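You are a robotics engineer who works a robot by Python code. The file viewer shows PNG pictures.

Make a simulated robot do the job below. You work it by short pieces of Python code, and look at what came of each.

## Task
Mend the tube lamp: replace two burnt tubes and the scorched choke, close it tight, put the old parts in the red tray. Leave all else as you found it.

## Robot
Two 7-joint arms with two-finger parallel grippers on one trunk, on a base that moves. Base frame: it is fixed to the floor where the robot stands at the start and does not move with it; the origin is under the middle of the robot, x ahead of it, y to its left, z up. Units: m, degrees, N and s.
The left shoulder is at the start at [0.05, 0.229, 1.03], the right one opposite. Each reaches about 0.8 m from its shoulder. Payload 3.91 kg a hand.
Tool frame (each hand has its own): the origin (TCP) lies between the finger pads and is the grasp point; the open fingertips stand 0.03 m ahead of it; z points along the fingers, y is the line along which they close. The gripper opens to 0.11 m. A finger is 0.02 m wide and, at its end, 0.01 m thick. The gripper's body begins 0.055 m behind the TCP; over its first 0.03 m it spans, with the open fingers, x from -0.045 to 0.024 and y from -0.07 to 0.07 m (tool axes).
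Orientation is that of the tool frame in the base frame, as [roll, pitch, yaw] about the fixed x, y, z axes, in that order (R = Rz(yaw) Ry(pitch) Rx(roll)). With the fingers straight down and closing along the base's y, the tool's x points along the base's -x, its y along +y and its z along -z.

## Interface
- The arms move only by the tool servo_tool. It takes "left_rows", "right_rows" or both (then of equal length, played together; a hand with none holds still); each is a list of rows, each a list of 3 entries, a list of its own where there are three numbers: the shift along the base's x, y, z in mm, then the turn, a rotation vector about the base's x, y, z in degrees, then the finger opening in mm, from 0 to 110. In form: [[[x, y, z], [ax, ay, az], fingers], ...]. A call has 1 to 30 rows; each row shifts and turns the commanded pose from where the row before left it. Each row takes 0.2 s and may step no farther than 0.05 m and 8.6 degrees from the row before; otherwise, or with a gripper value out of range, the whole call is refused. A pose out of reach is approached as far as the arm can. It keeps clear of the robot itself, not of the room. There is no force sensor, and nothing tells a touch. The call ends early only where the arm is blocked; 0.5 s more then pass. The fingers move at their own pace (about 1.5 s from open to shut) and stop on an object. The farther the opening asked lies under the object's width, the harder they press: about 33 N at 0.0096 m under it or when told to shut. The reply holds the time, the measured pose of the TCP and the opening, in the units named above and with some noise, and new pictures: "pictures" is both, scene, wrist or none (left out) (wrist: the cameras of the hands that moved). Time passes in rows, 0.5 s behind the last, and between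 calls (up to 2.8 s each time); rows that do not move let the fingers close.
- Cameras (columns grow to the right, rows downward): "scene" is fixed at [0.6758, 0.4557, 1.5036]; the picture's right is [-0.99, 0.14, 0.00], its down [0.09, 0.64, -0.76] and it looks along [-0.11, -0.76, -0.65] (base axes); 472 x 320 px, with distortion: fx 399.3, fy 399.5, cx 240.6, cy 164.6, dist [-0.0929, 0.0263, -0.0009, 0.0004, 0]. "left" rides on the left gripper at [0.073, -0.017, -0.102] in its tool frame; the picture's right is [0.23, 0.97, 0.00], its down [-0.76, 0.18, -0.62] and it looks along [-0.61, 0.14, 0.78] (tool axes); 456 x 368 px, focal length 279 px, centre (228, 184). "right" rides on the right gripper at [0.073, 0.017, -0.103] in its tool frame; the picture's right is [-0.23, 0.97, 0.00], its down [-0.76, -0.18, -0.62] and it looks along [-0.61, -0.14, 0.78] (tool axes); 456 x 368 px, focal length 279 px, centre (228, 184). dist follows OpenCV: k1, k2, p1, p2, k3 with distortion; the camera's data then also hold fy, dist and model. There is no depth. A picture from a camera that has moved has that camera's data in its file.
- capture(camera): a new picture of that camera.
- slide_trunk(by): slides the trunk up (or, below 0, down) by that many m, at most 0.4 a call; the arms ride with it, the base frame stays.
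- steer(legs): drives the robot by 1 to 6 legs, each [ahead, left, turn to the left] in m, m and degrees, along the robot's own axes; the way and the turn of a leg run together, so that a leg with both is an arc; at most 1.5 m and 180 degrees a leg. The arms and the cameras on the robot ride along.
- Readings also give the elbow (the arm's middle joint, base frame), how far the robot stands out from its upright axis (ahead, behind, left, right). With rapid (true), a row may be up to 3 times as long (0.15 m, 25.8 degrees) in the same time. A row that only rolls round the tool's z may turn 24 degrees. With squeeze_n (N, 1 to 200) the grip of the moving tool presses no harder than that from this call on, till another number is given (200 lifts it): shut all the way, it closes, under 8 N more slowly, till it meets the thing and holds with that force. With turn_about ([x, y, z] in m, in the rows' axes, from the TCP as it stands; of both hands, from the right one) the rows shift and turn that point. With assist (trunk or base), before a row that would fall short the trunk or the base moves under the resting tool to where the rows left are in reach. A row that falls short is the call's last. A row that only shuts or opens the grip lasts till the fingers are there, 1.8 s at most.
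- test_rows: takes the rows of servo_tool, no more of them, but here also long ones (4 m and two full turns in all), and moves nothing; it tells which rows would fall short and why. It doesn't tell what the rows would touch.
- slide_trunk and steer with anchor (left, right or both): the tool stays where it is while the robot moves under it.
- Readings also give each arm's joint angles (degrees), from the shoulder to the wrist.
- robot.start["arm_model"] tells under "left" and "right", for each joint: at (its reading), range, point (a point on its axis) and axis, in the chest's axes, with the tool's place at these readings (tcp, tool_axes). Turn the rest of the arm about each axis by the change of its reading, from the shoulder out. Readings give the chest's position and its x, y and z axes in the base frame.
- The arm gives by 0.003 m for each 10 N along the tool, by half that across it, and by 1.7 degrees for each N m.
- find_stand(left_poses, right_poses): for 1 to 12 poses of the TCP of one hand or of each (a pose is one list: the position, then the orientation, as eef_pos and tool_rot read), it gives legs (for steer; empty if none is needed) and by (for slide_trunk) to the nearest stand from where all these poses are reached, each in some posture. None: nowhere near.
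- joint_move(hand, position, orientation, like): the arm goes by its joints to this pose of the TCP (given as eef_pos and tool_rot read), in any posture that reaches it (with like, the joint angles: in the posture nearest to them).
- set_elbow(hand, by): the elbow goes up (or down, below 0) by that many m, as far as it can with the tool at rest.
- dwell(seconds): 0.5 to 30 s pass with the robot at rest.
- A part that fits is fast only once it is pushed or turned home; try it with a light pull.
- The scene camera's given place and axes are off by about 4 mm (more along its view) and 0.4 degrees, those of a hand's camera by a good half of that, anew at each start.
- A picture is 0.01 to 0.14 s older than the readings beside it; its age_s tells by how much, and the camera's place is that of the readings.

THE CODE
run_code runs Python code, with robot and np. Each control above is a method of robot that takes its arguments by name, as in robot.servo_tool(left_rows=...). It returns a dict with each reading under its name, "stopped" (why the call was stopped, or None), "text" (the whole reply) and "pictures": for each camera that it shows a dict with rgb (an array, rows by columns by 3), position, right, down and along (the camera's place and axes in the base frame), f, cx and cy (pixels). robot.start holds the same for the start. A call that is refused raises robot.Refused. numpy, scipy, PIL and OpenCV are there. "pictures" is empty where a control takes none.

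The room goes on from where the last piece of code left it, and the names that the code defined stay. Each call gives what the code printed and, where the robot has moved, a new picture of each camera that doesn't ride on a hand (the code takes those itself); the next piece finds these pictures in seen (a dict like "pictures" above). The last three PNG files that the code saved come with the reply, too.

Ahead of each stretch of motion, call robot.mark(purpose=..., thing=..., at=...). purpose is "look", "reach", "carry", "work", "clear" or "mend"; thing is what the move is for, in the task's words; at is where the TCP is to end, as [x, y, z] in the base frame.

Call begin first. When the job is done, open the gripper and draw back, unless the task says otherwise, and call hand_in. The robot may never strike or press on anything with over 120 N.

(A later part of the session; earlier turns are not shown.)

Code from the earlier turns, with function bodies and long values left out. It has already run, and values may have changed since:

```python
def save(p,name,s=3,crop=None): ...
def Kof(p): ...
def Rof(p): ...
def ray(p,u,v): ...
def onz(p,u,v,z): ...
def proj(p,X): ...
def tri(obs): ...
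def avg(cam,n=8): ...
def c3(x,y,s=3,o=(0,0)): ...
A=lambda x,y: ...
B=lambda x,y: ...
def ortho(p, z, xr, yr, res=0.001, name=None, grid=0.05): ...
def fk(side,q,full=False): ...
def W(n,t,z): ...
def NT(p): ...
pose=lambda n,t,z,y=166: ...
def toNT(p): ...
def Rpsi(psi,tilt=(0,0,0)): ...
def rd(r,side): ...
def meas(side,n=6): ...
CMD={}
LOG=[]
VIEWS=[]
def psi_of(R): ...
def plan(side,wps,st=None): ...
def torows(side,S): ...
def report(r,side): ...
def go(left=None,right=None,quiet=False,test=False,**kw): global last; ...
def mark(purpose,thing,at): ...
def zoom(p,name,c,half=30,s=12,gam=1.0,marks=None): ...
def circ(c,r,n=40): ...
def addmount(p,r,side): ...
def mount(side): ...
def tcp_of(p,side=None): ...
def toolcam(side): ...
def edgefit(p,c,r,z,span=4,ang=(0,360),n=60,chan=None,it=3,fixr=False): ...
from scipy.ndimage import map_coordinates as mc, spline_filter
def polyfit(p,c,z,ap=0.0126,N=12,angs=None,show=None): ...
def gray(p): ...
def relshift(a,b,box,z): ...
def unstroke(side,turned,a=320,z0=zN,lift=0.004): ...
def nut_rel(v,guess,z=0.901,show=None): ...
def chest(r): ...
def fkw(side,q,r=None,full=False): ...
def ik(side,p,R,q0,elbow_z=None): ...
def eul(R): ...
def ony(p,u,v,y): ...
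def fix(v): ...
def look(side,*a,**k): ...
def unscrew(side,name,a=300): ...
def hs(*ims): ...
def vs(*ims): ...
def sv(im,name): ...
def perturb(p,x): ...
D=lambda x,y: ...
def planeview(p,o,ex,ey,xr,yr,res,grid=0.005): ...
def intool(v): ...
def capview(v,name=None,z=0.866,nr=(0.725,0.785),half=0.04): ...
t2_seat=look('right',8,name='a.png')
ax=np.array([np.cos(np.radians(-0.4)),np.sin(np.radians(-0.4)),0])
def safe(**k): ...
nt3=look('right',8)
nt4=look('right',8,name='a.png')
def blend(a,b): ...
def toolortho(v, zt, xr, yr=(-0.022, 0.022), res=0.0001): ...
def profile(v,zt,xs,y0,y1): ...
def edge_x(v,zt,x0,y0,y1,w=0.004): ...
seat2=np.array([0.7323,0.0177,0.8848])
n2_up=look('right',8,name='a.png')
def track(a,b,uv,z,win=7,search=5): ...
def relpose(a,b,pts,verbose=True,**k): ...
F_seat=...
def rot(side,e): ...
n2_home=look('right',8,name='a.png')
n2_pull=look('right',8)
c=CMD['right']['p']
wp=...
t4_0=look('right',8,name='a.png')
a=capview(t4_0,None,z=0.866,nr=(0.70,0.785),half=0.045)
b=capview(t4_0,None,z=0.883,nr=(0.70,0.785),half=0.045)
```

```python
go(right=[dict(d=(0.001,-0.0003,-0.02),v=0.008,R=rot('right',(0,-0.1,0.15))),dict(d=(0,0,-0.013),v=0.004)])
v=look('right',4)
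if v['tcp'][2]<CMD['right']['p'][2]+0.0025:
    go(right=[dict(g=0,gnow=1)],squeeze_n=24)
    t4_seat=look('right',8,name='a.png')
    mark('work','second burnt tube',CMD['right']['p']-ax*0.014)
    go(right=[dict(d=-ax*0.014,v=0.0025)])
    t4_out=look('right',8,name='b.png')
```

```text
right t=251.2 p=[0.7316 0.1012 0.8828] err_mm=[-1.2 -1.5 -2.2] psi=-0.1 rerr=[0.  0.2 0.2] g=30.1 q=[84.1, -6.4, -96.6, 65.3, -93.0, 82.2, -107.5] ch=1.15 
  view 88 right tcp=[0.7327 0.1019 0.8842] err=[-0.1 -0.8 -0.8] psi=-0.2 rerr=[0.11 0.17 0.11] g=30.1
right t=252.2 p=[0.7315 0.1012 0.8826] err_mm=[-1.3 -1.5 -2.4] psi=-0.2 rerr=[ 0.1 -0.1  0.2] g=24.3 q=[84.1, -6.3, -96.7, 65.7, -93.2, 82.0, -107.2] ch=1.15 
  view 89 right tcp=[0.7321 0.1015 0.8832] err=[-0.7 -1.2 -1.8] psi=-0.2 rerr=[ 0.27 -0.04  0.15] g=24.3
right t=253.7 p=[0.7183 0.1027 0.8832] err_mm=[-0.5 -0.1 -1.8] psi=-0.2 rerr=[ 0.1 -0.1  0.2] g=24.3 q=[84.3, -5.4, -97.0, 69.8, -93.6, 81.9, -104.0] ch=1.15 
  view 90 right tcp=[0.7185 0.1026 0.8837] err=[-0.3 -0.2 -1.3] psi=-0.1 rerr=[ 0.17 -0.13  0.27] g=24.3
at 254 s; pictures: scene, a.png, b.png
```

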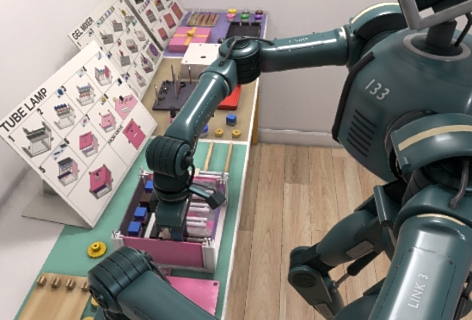

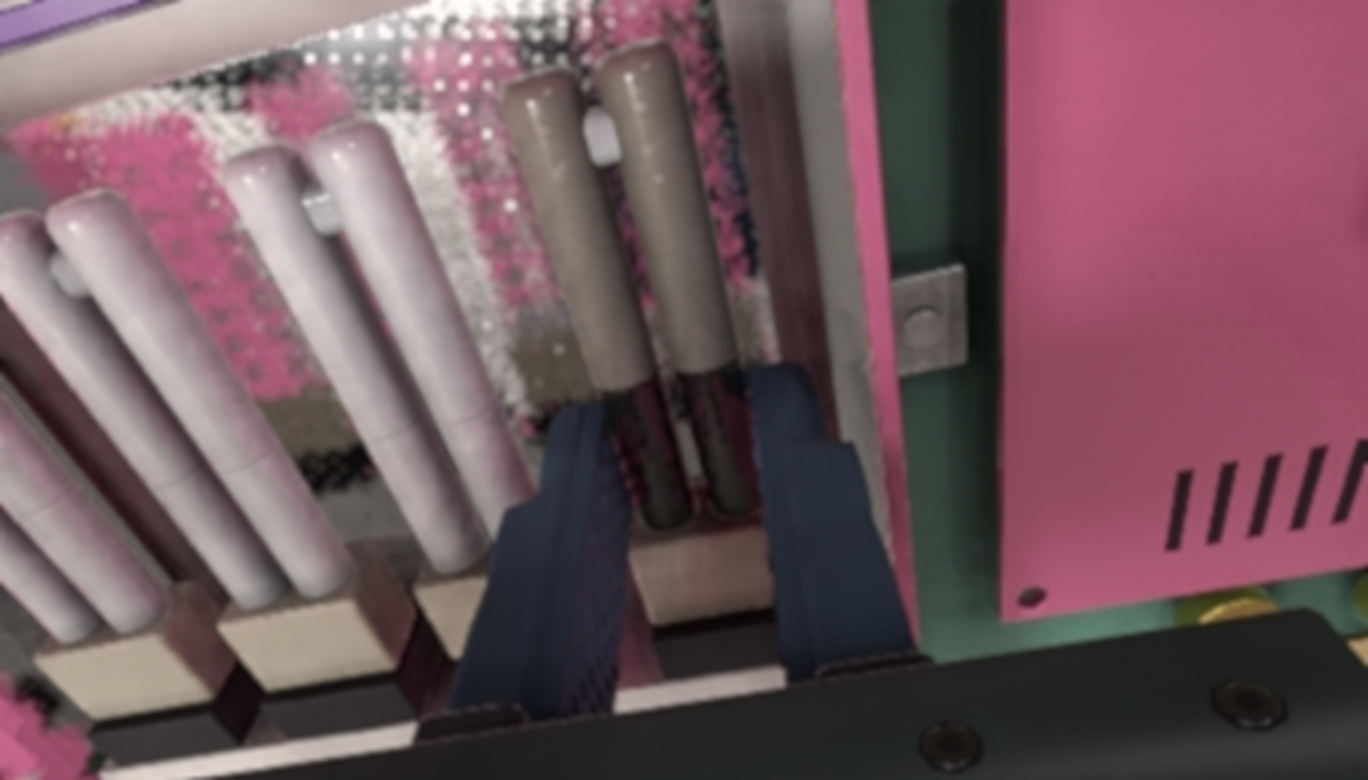

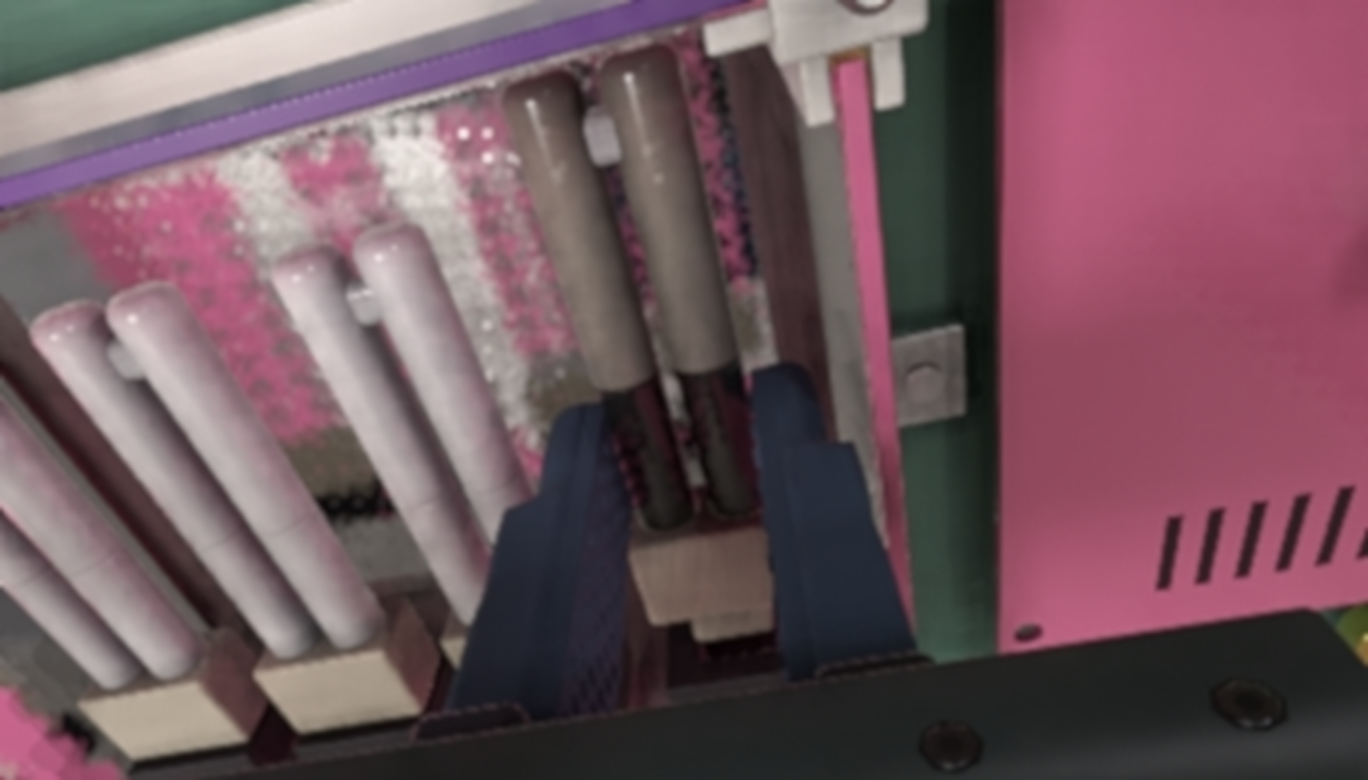

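```python
rib=onz(t4_out,*c3(708,54),0.883); leg=onz(t4_out,*c3(684,62),0.858); print(rib,leg)
assert rib[1]-leg[1]>0.002
mark('carry','second burnt tube',(0.711,-0.554,0.837))
go(right=[dict(d=(0.0005,-0.0005,0.025),v=0.007)],quiet=True)
t4_up=look('right',6,name='b.png')
wp=[dict(d=(0,0,0.05),v=0.025,soft=1),dict(p=(0.715,0.03,0.975),v=0.035,soft=1),dict(p=(0.712,-0.48,0.955),v=0.045,soft=1,R=Rpsi(-72)),dict(p=(0.711,-0.553,0.90),v=0.03,R=Rpsi(-90,(-2.5,0,0)),soft=1),dict(p=(0.711,-0.554,0.866),v=0.017)]
safe(right=wp); go(right=wp)
tr5=look('right',6,name='a.png')
ortho(tr5,0.812,(0.63,0.80),(-0.66,-0.44),0.0003,'c.png',0.02);
```

```text
[0.6554 0.1193 0.883 ] [0.6592 0.1158 0.858 ]
  view 91 right tcp=[0.718  0.1021 0.9077] err=[-1.3 -0.2 -2.3] psi=-0.2 rerr=[ 0.27 -0.21  0.15] g=24.3
24 rows; every row is in reach
right t=260.2 p=[ 0.7095 -0.5551  0.8636] err_mm=[-1.5 -1.1 -2.4] psi=-89.9 rerr=[ 0.  -0.3  0.1] g=24.3 q=[78.7, 74.6, -93.7, 73.9, -91.4, 74.8, -90.2] ch=1.1502 
  view 92 right tcp=[ 0.7081 -0.5538  0.8632] err=[-2.9  0.2 -2.8] psi=-89.9 rerr=[-0.04 -0.34  0.07] g=24.3
at 260 s; pictures: scene, b.png, a.png, c.png
```

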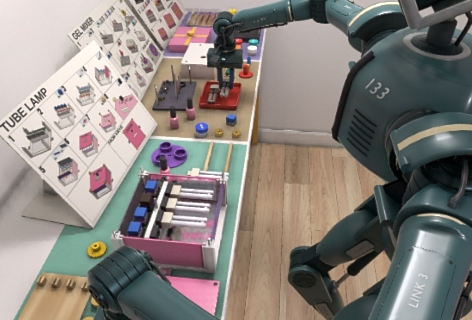

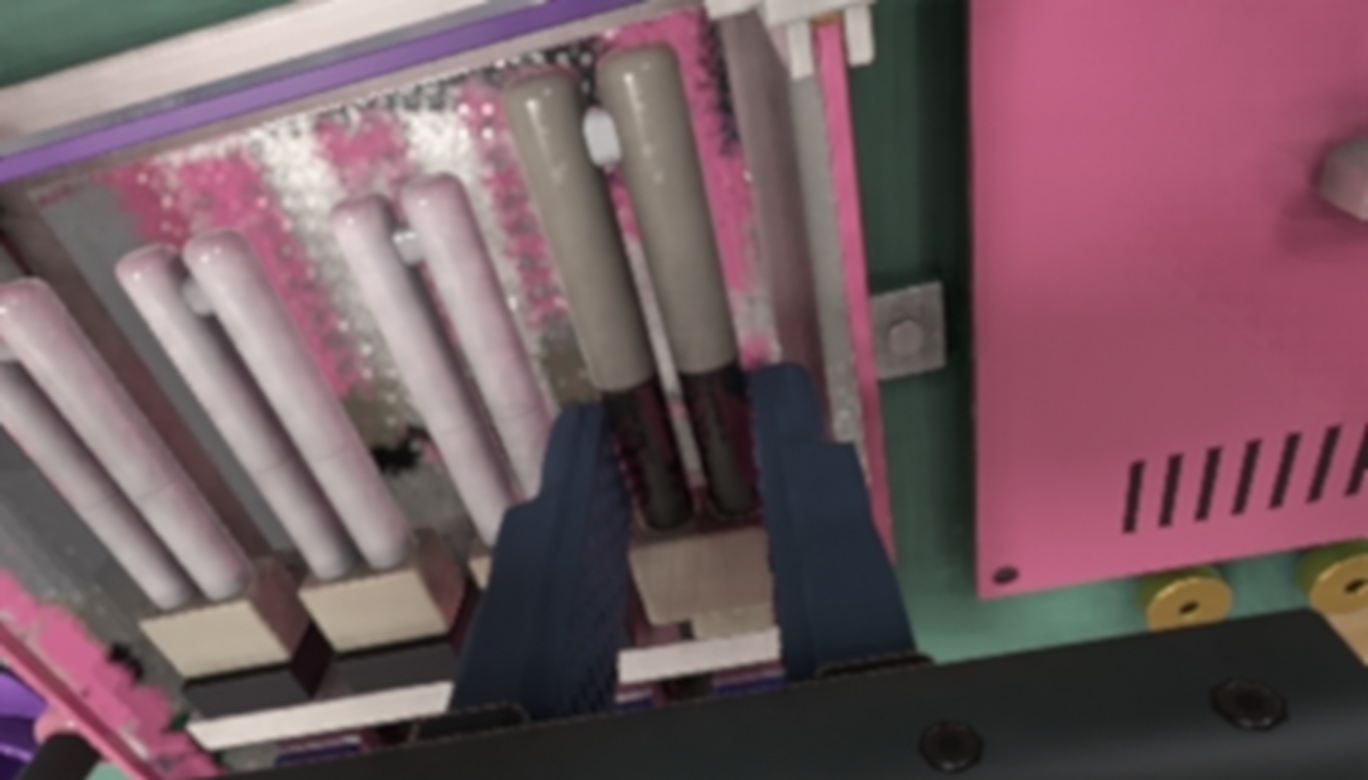

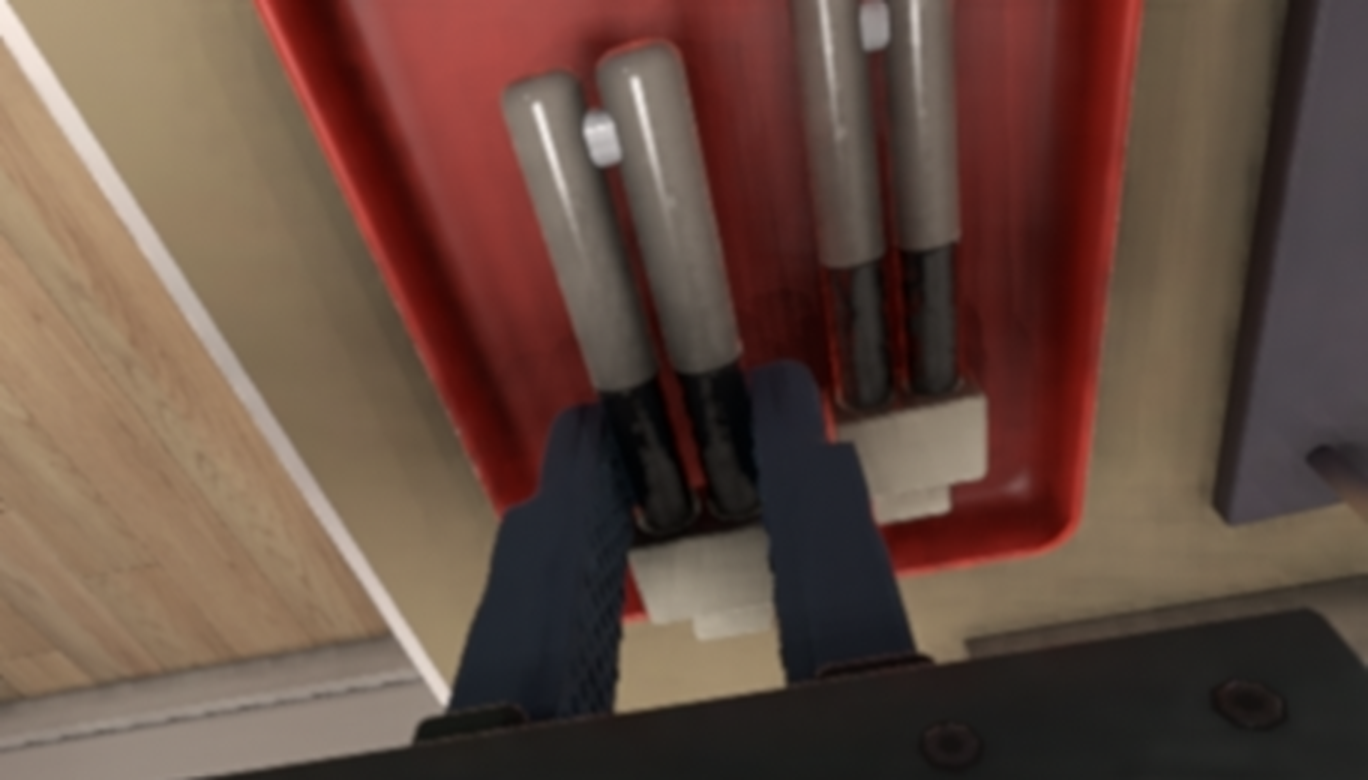

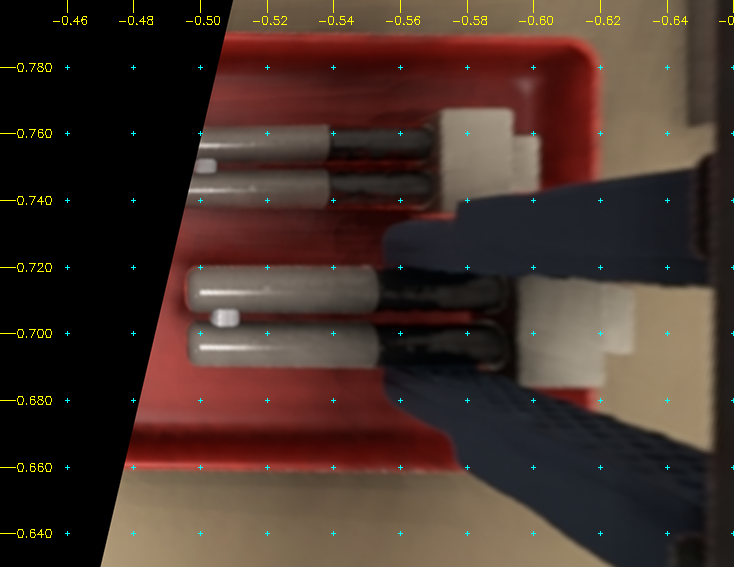

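```python
CMD['right']['p']+=np.array([-0.0012,-0.0004,-0.002])
go(right=[dict(p=(0.7098,-0.554,0.847),v=0.01),dict(p=(0.7098,-0.554,0.8362),v=0.0035)],quiet=True); look('right')
mark('clear','second burnt tube',(0.71,-0.554,0.87))
go(right=[dict(g=30,gnow=1),dict(d=(0,0,0.03),v=0.012)],quiet=True)
tr6=look('right',4,name='b.png')
mark('reach','second new tube',(0.7108,-0.134,0.841))
wp=[dict(p=(0.708,-0.52,0.925),R=Rpsi(-72),v=0.03,soft=1),dict(p=(0.705,-0.18,0.93),R=Rpsi(-6),v=0.042,g=35,soft=1),dict(p=(0.7108,-0.134,0.875),R=Rpsi(0),v=0.022)]
safe(right=wp); go(right=wp)
mt1=look('right',8,name='a.png'); capview(mt1,'c.png',z=0.822,nr=(0.64,0.765));
```

```text
view 93 right tcp=[ 0.7091 -0.5534  0.8355] err=[-0.7  0.6 -0.7] psi=-89.9 rerr=[-0.09 -0.37  0.11] g=24.3
  view 94 right tcp=[ 0.709  -0.5542  0.8662] err=[-0.8 -0.2 -0. ] psi=-89.9 rerr=[-0.08 -0.33  0.11] g=30.0
16 rows; every row is in reach
right t=266.7 p=[ 0.7108 -0.1344  0.8754] err_mm=[ 0.  -0.4  0.4] psi=-0.0 rerr=[ 0.1 -0.3  0. ] g=33.9 q=[84.1, 36.9, -97.5, 103.0, -97.3, 80.2, -113.0] ch=1.1489 
  view 95 right tcp=[ 0.711  -0.1338  0.8776] err=[0.2 0.2 2.6] psi=0.1 rerr=[ 0.06 -0.19  0.11] g=33.9
at 267 s; pictures: scene, b.png, a.png, c.png
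```

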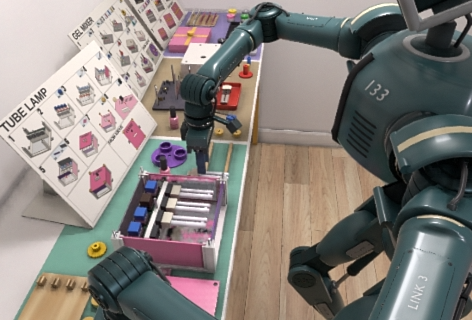

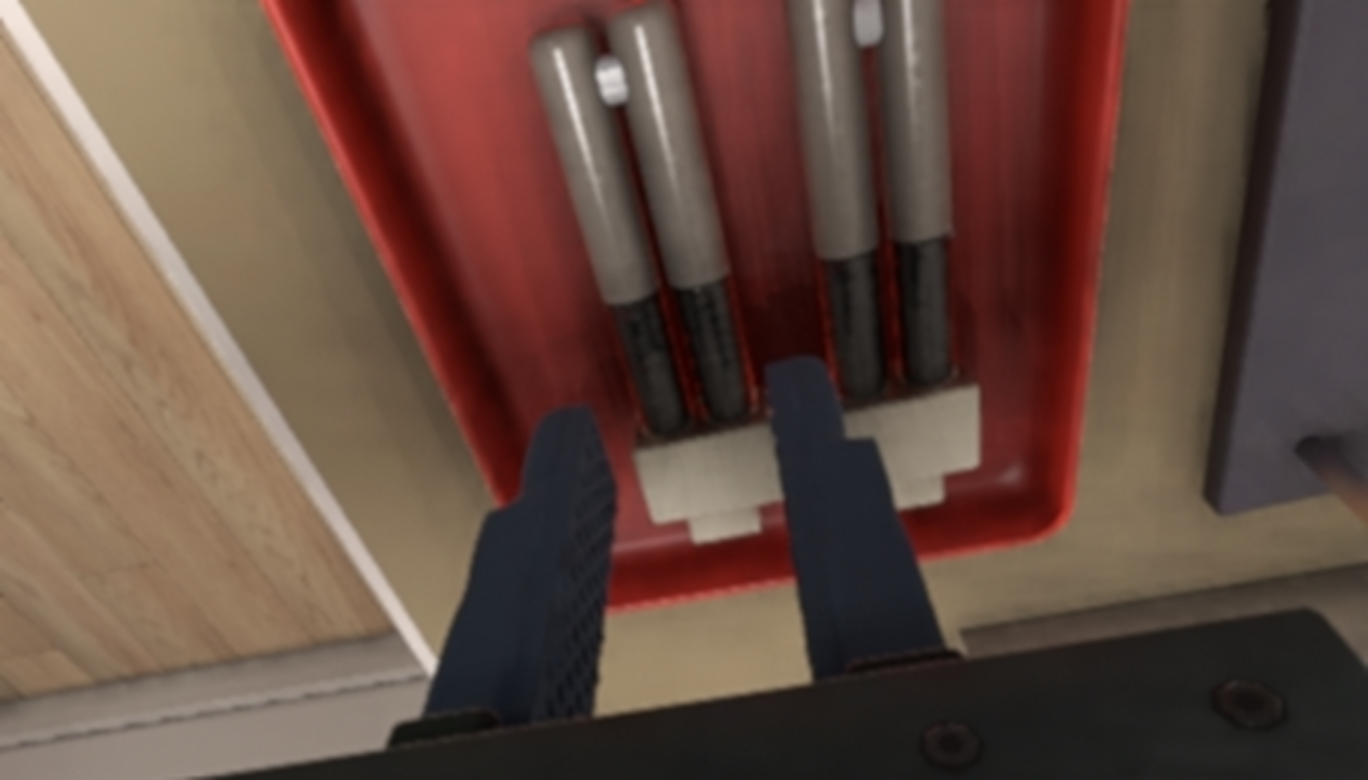

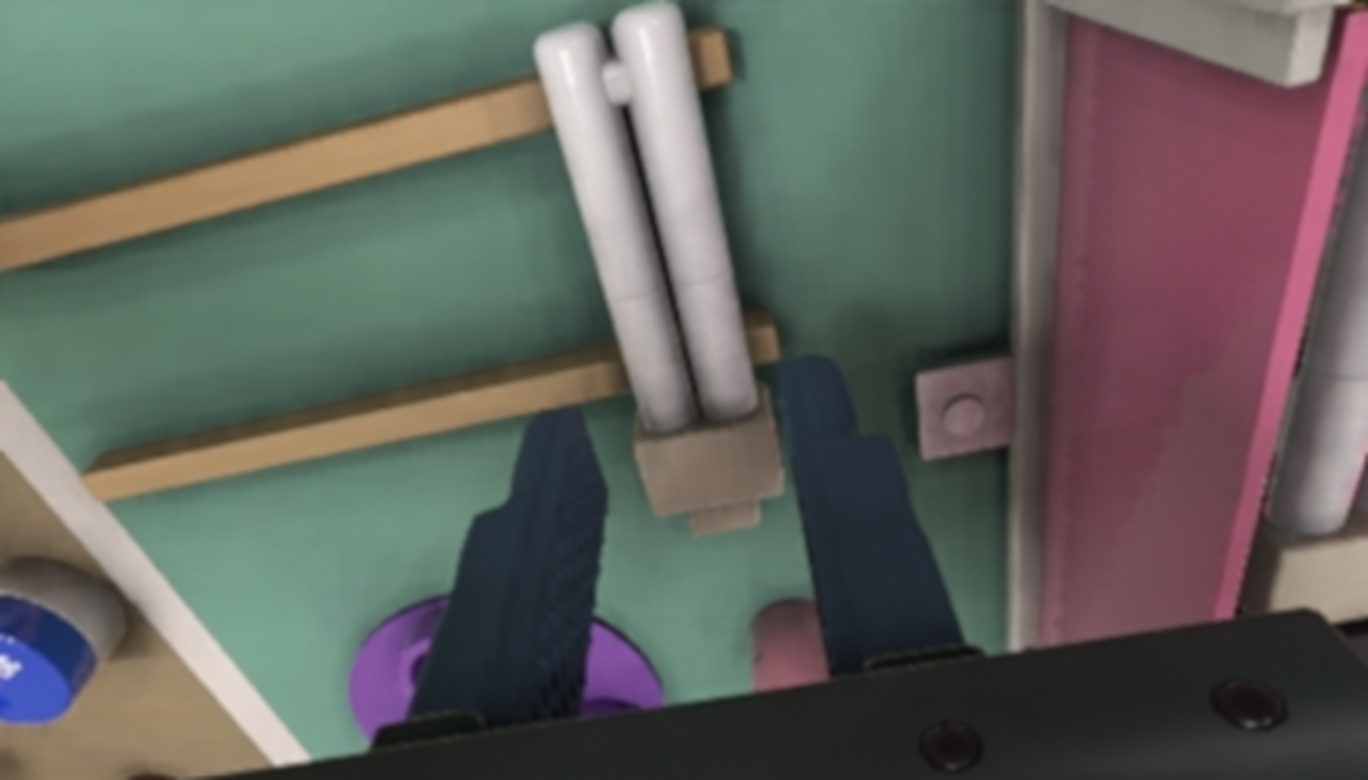

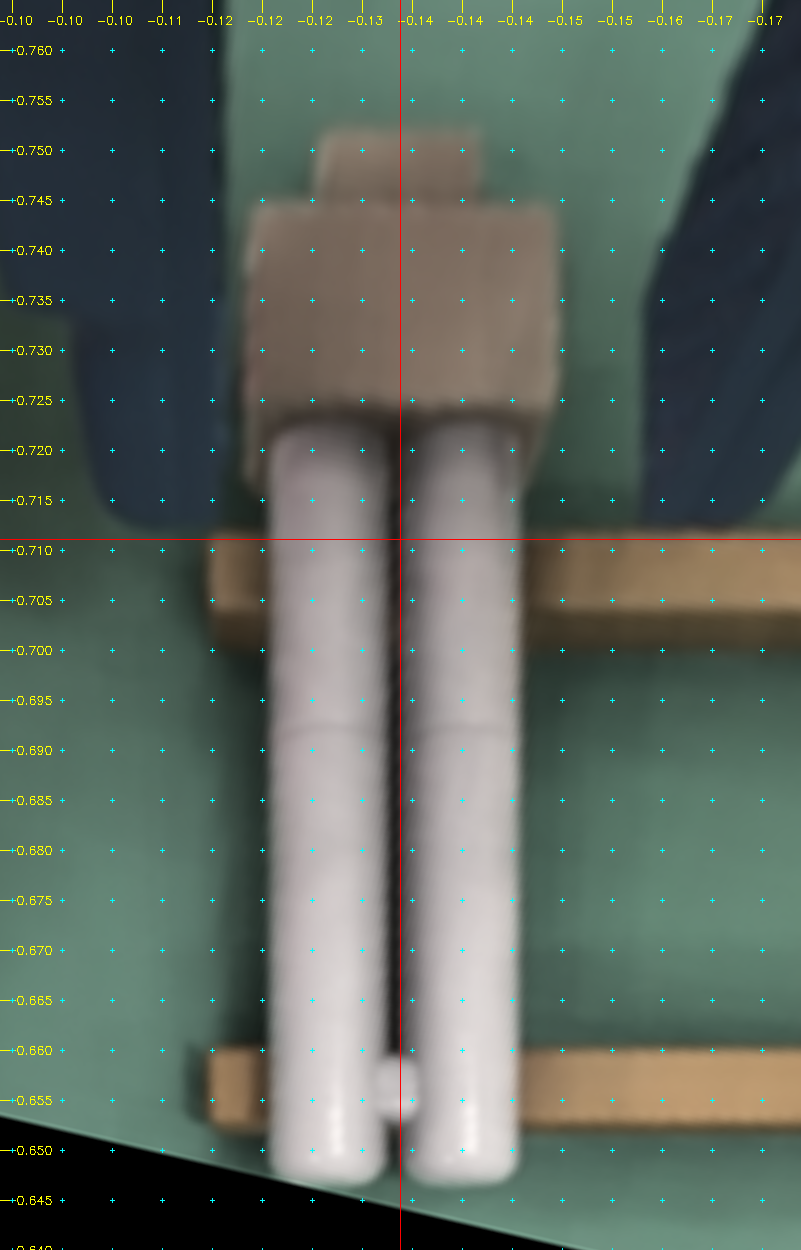

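```python
p=CMD['right']['p']+np.array([-0.0004,-0.0005,0])
go(right=[dict(p=(p[0],p[1],0.853),v=0.011,R=rot('right',(0,0.2,-0.1)),g=33),dict(p=(p[0],p[1],0.8405),v=0.004)],quiet=True)
mt2=look('right',6)
print([round(edge_x(mt2,*a)*1000,2) for a in [(0.0165,-0.011,-0.01,0.008,0.004),(0.0165,-0.029,-0.012,-0.008),(0.0205,0.019,-0.008,-0.005,0.003),(0.026,0.064,-0.008,-0.005)]])
save(mt2,'a.png',3,(0,0,456,260))
```

```text
view 96 right tcp=[ 0.7103 -0.135   0.8425] err=[-0.1 -0.5  2. ] psi=0.1 rerr=[-0.05  0.11  0.16] g=33.2
[np.float64(-11.45), np.float64(-31.1), np.float64(18.5), np.float64(62.95)]
at 268 s; pictures: scene, a.png
```

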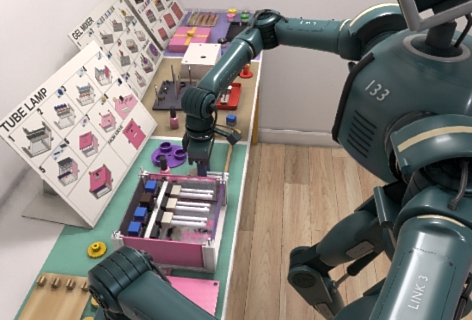

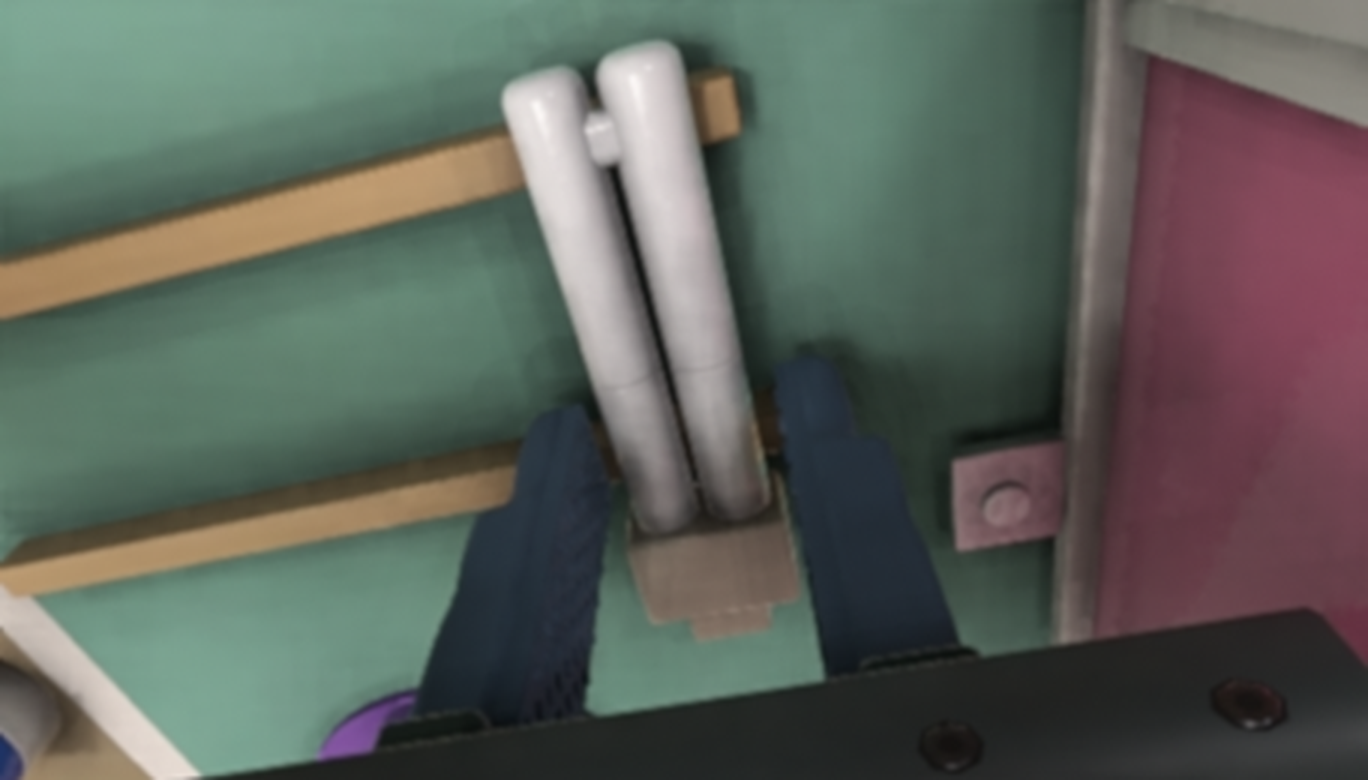

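```python
go(right=[dict(g=0,gnow=1)],squeeze_n=26,quiet=True); look('right')
mark('carry','second new tube',(0.718,0.102,0.885))
seat4=np.array([0.7322,0.1016,0.8848]); pre=seat4-ax*0.0135
wp=[dict(d=(0,0,0.02),v=0.01),dict(p=(0.712,-0.125,0.95),v=0.03,soft=1),dict(p=(0.718,0.075,0.968),v=0.04,R=Rpsi(-0.45,(-0.1,0.1,0)),soft=1),dict(p=pre+[0.0008,0,0.052],v=0.02,soft=1),dict(p=pre+[0.0008,0,0.027],v=0.01)]
safe(right=wp); go(right=wp)
n4_up=look('right',8,name='a.png')
E=[(0.0165,-0.012,-0.01,0.008,0.004),(0.0165,-0.031,-0.012,-0.008),(0.0205,0.018,-0.008,-0.005,0.003),(0.026,0.063,-0.008,-0.005,0.003),(0.026,0.063,0.005,0.008,0.003)]
for v in (t4_seat,t4_up,tr5,n4_up,n2_up,n2_home,t2_seat): print([float(round(edge_x(v,*a)*1000,2)) for a in E])
ims=[toolortho(v,0.0165,(-0.05,-0.005)) for v in (t4_up,n4_up,n2_up)]
ims2=[toolortho(v,0.026,(0.04,0.07)) for v in (t4_up,n4_up,n2_up)]
sv(vs(hs(*ims),hs(*ims2)),'b.png')
F4=[(40,657,.866),(95,720,.866),(212,698,.866),(220,622,.866),(265,692,.866),(397,668,.866),(352,595,.866),(418,590,.866),(322,212,.86),(68,275,.86),(262,150,.858),(352,128,.858),(95,195,.858),(922,325,.803),(962,268,.803),(1031,597,.813),(1180,510,.813),(1003,620,.813),(1265,490,.813)]
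d,dr=relpose(t4_seat,t4_out,F4);d,dr=relpose(t4_seat,t4_up,F4);d,dr=relpose(t4_seat,n4_up,F4)
```

```text
view 97 right tcp=[ 0.7102 -0.1365  0.8421] err=[-0.2 -2.   1.6] psi=-0.1 rerr=[ 0.04 -0.03 -0.04] g=24.2
18 rows; every row is in reach
right t=273.2 p=[0.7205 0.1021 0.9112] err_mm=[ 1.   0.4 -0.6] psi=-0.6 rerr=[ 0.1 -0.2 -0.1] g=24.2 q=[86.3, -4.8, -94.6, 70.4, -92.1, 84.7, -103.9] ch=1.1504 
  view 98 right tcp=[0.72   0.1019 0.9116] err=[ 0.5  0.2 -0.2] psi=-0.5 rerr=[ 0.07 -0.33 -0.09] g=24.2
[-11.75, -31.3, 17.55, 62.55, 62.65]
[-11.8, -31.2, 17.55, 65.55, 63.05]
[-11.9, -31.0, 17.55, 62.15, 63.4]
[-9.85, -33.75, 20.25, 62.65, 63.35]
[-10.65, -29.9, 18.65, 63.3, 63.2]
[-10.55, -30.05, 18.65, 65.65, 64.25]
[-13.45, -33.3, 16.45, 63.75, 62.2]
  rel: n 18 rms px 0.56 dTCP mm [-14.12   0.71   0.12] drot [-0.04 -0.06 -0.04] corr [-0.41 -0.36 -0.36  0.07  0.03 -0.15]
  rel: n 17 rms px 0.52 dTCP mm [-13.75  -0.11  24.83] drot [ 0.02 -0.07 -0.05] corr [ 0.61 -0.68  0.43  0.02  0.1  -0.05]
  rel: n 17 rms px 0.62 dTCP mm [-12.58  -0.53  28.42] drot [ 0.    0.21 -0.45] corr [-0.26 -0.99  0.1   0.08  0.09 -0.11]
at 273 s; pictures: scene, a.png, b.png
```

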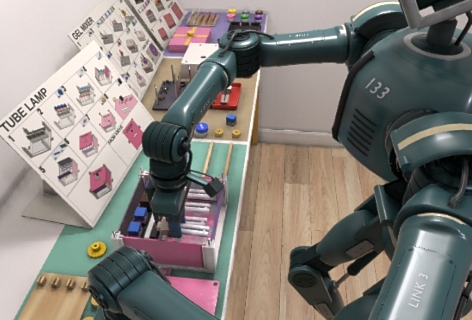

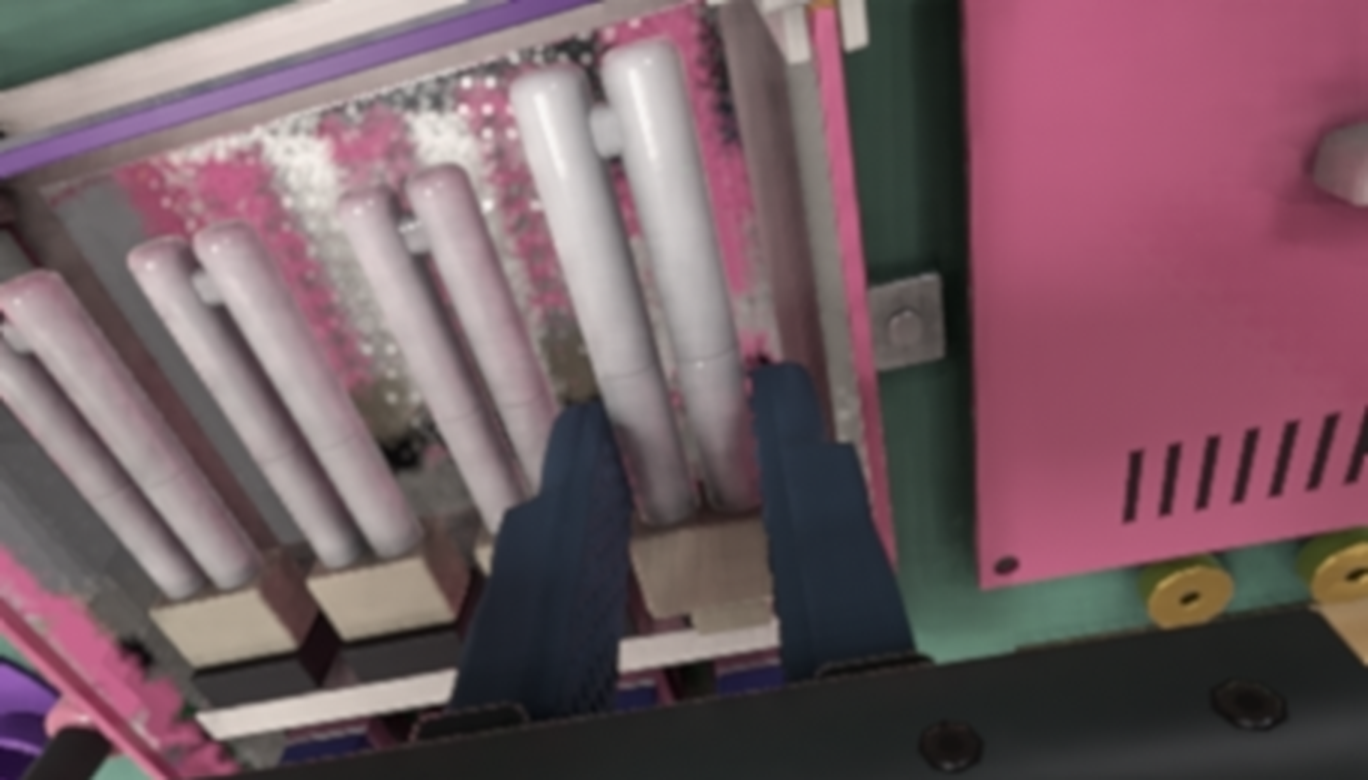

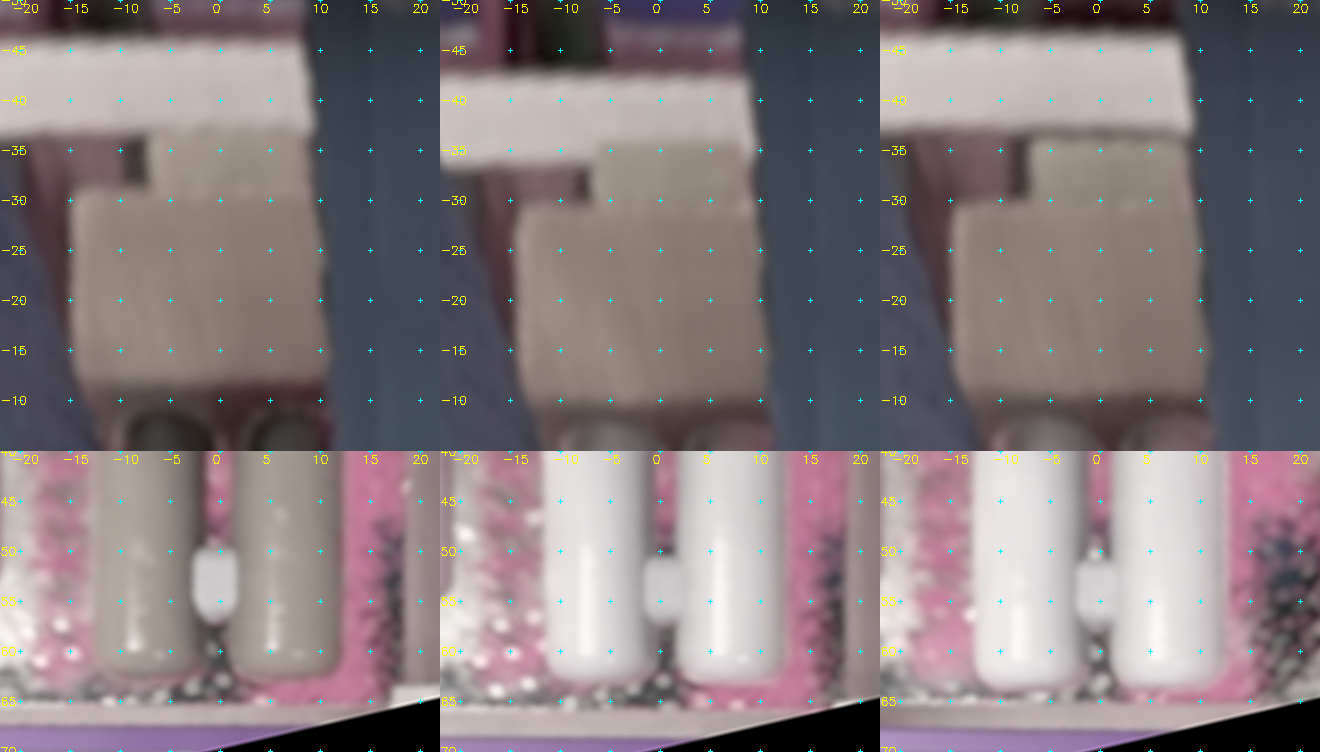

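```python
def edge_y(v,zt,y0,x0,x1,w=0.0025):
    t=intool(v); ys=np.arange(y0-w,y0+w,0.00005); out=[]
    for x in np.linspace(x0,x1,15):
        uv=proj(t,np.c_[np.full(len(ys),x),ys,np.full(len(ys),zt)])
        lin=(np.asarray(v['rgb'],float)/255)**2.2
        out.append(np.stack([mc(lin[...,j],[uv[:,1],uv[:,0]],order=3) for j in range(3)],1))
    g=np.linalg.norm(np.gradient(np.mean(out,0),axis=0),axis=1); return ys[np.argmax(g)]
v97=VIEWS[97]
for nm,v in dict(nt3=nt3,nt4=nt4,n2_up=n2_up,n2_home=n2_home,mt2=mt2,v97=v97,n4_up=n4_up).items():
    print(nm,[[float(round(edge_y(v,0.028,y,*xr)*1000,2)) for y in (-0.0127,0.0127)] for xr in [(0.048,0.058),(0.035,0.045),(0.022,0.032)]], round(edge_y(v,0.019,-0.015,-0.028,-0.016)*1000,2),[float(round(edge_x(v,*a)*1000,2)) for a in E])
sv(hs(*[toolortho(v,0.028,(-0.055,0.07),(-0.02,0.02),0.000115) for v in (nt4,n2_up,v97,n4_up)]),'a.png')
```

```text
nt3 [[-13.0, 12.6], [-13.0, 12.6], [-13.0, 12.55]] -15.35 [-10.65, -30.0, 19.55, 64.15, 64.2]
nt4 [[-13.0, 12.6], [-13.0, 12.6], [-13.05, 12.6]] -14.65 [-10.7, -28.9, 19.55, 64.25, 64.2]
n2_up [[-13.1, 12.85], [-13.05, 12.85], [-13.05, 11.0]] -15.25 [-10.65, -29.9, 18.65, 63.3, 63.2]
n2_home [[-13.05, 11.25], [-13.05, 11.25], [-13.1, 12.65]] -15.25 [-10.55, -30.05, 18.65, 65.65, 64.25]
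mt2 [[-13.05, 12.4], [-13.15, 12.4], [-13.15, 12.4]] -15.6 [-11.4, -31.05, 18.5, 63.0, 63.0]
v97 [[-12.95, 12.55], [-12.95, 12.6], [-12.95, 12.6]] -15.4 [-11.9, -30.3, 17.45, 63.0, 63.0]
n4_up [[-11.9, 11.2], [-12.05, 11.25], [-12.2, 11.25]] -14.8 [-9.85, -33.75, 20.25, 62.65, 63.35]
at 273 s; pictures: a.png
```

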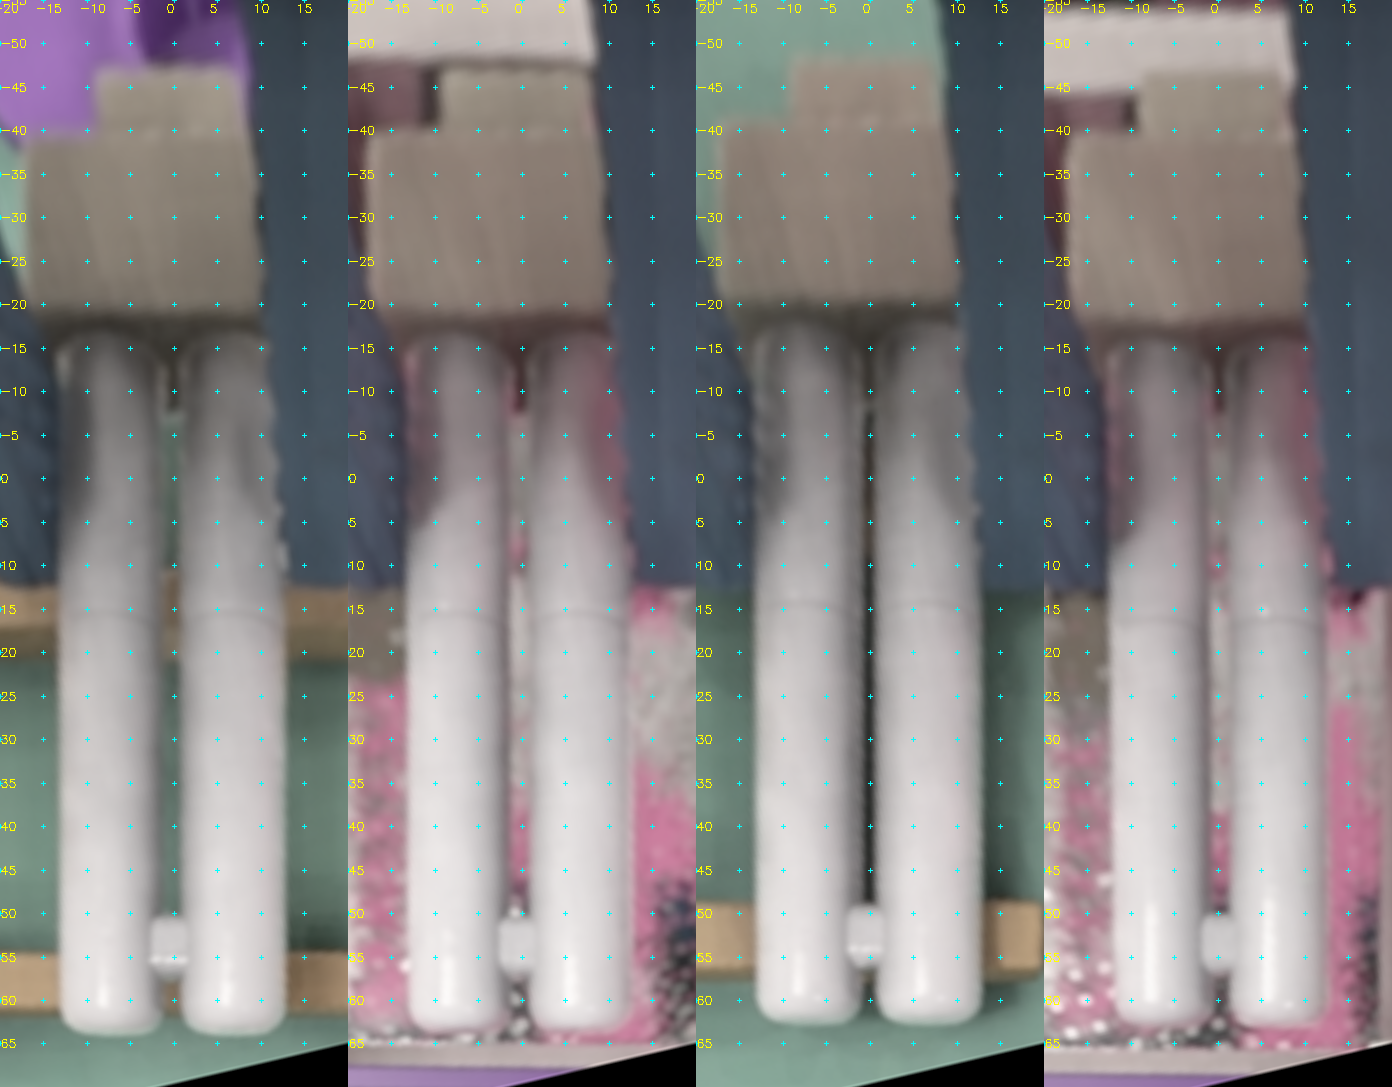

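```python
print([x['time_s'] for x in LOG[-4:]])
def lie(v): return [[float(round(edge_y(v,0.028,-0.0123,*xr)*1000,2)) for xr in [(0.048,0.058),(0.035,0.045),(0.022,0.032)]], round(float(edge_y(v,0.019,-0.015,-0.028,-0.016)*1000),2), round(float(edge_x(v,0.0165,-0.0105,-0.01,0.008,0.004)*1000),2), round(float(edge_x(v,0.0205,0.020,-0.008,-0.005,0.003)*1000),2)]
go(right=[dict(d=(0.0002,0.0005,-0.012),v=0.006,R=rot('right',(0,2.2,0.4)))])
n4_a=look('right',8,name='a.png'); print(lie(n4_up),lie(n4_a))
d,dr=relpose(t4_seat,n4_a,F4)
```

```text
[266.7, 268.4, 269.2, 273.2]
right t=274.0 p=[0.721  0.1011 0.9006] err_mm=[ 1.3 -1.1  0.8] psi=-0.2 rerr=[ 0.4 -0.1 -0.2] g=24.2 q=[84.8, -5.3, -94.6, 67.9, -91.1, 84.7, -106.4] ch=1.1504 
  view 99 right tcp=[0.7197 0.1008 0.9004] err=[-0.  -1.4  0.6] psi=-0.1 rerr=[ 0.35 -0.09 -0.08] g=24.2
[[-11.95, -12.05, -12.25], -14.8, -9.85, 20.25] [[-11.9, -12.1, -12.2], -14.8, -9.85, 20.25]
  rel: n 17 rms px 0.71 dTCP mm [-11.63  -0.73  17.52] drot [0.27 2.59 0.05] corr [ 0.88 -0.12  0.34  0.07  0.03 -0.03]
at 274 s; pictures: scene, a.png
```

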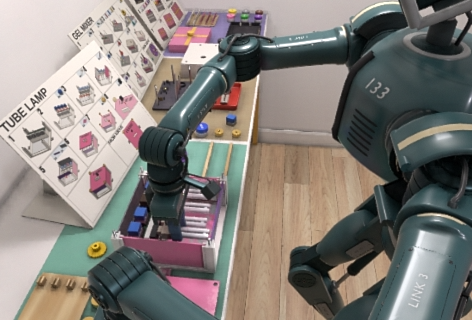

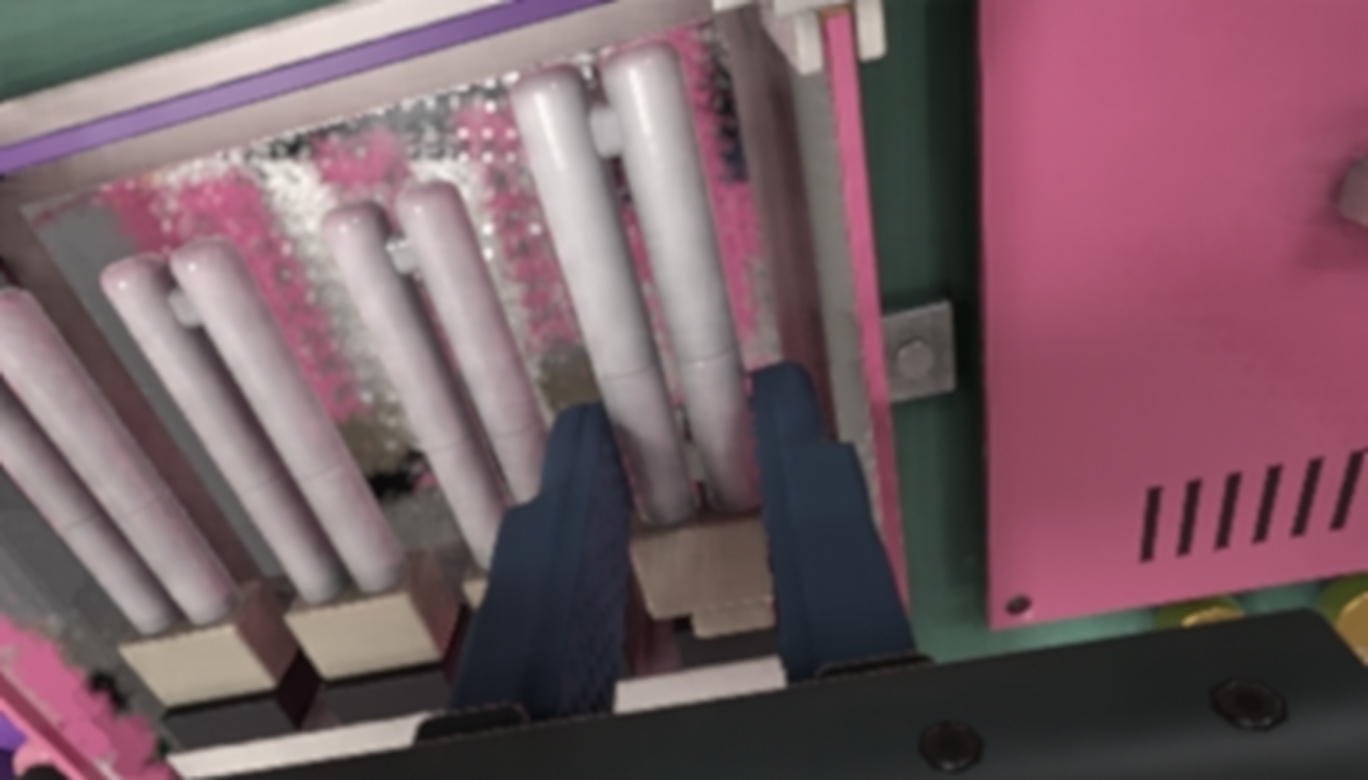

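```python
go(right=[dict(d=(-0.0007,0.0005,-0.0146),v=0.004,R=rot('right',(-0.25,-0.1,0)))])
n4_pre=look('right',8,name='a.png'); print(lie(n4_pre))
d,dr=relpose(t4_seat,n4_pre,F4)
F4o=[(82,710,.866),(133,762,.866),(243,738,.866),(255,672,.866),(295,730,.866),(420,708,.866),(382,645,.866),(445,637,.866),(365,305,.86),(127,360,.86),(308,255,.858),(393,230,.858),(155,290,.858),(922,380,.803),(962,327,.803),(1028,632,.813),(1170,550,.813),(1003,652,.813),(708,45,.883),(820,118,.883),(890,103,.883),(850,62,.883)]
relpose(t4_out,n4_pre,F4o)
a=ortho(t4_out,0.866,(0.735,0.785),(0.04,0.125),0.0001,None,0.005);b=ortho(n4_pre,0.866,(0.735,0.785),(0.04,0.125),0.0001,None,0.005); sv(vs(a,b),'b.png')
```

```text
right t=275.2 p=[0.7209 0.1011 0.8863] err_mm=[ 1.9 -1.6  1.1] psi=-0.3 rerr=[ 0.6 -0.2 -0.3] g=24.2 q=[83.5, -5.7, -95.6, 67.2, -92.0, 83.4, -106.6] ch=1.1504 
  view 100 right tcp=[0.7197 0.1017 0.8863] err=[ 0.7 -1.   1.1] psi=-0.2 rerr=[ 0.55 -0.21 -0.2 ] g=24.2
[[-11.85, -12.05, -12.15], -14.75, -9.8, 20.35]
  rel: n 16 rms px 0.58 dTCP mm [-12.31  -0.18   2.81] drot [ 0.2   2.49 -0.04] corr [ 0.39 -0.48 -0.11  0.05  0.14  0.  ]
  rel: n 21 rms px 0.63 dTCP mm [ 1.81 -0.94  2.63] drot [ 0.24  2.36 -0.03] corr [ 0.48 -0.12 -0.04 -0.02 -0.07  0.13]
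at 275 s; pictures: scene, a.png, b.png
```

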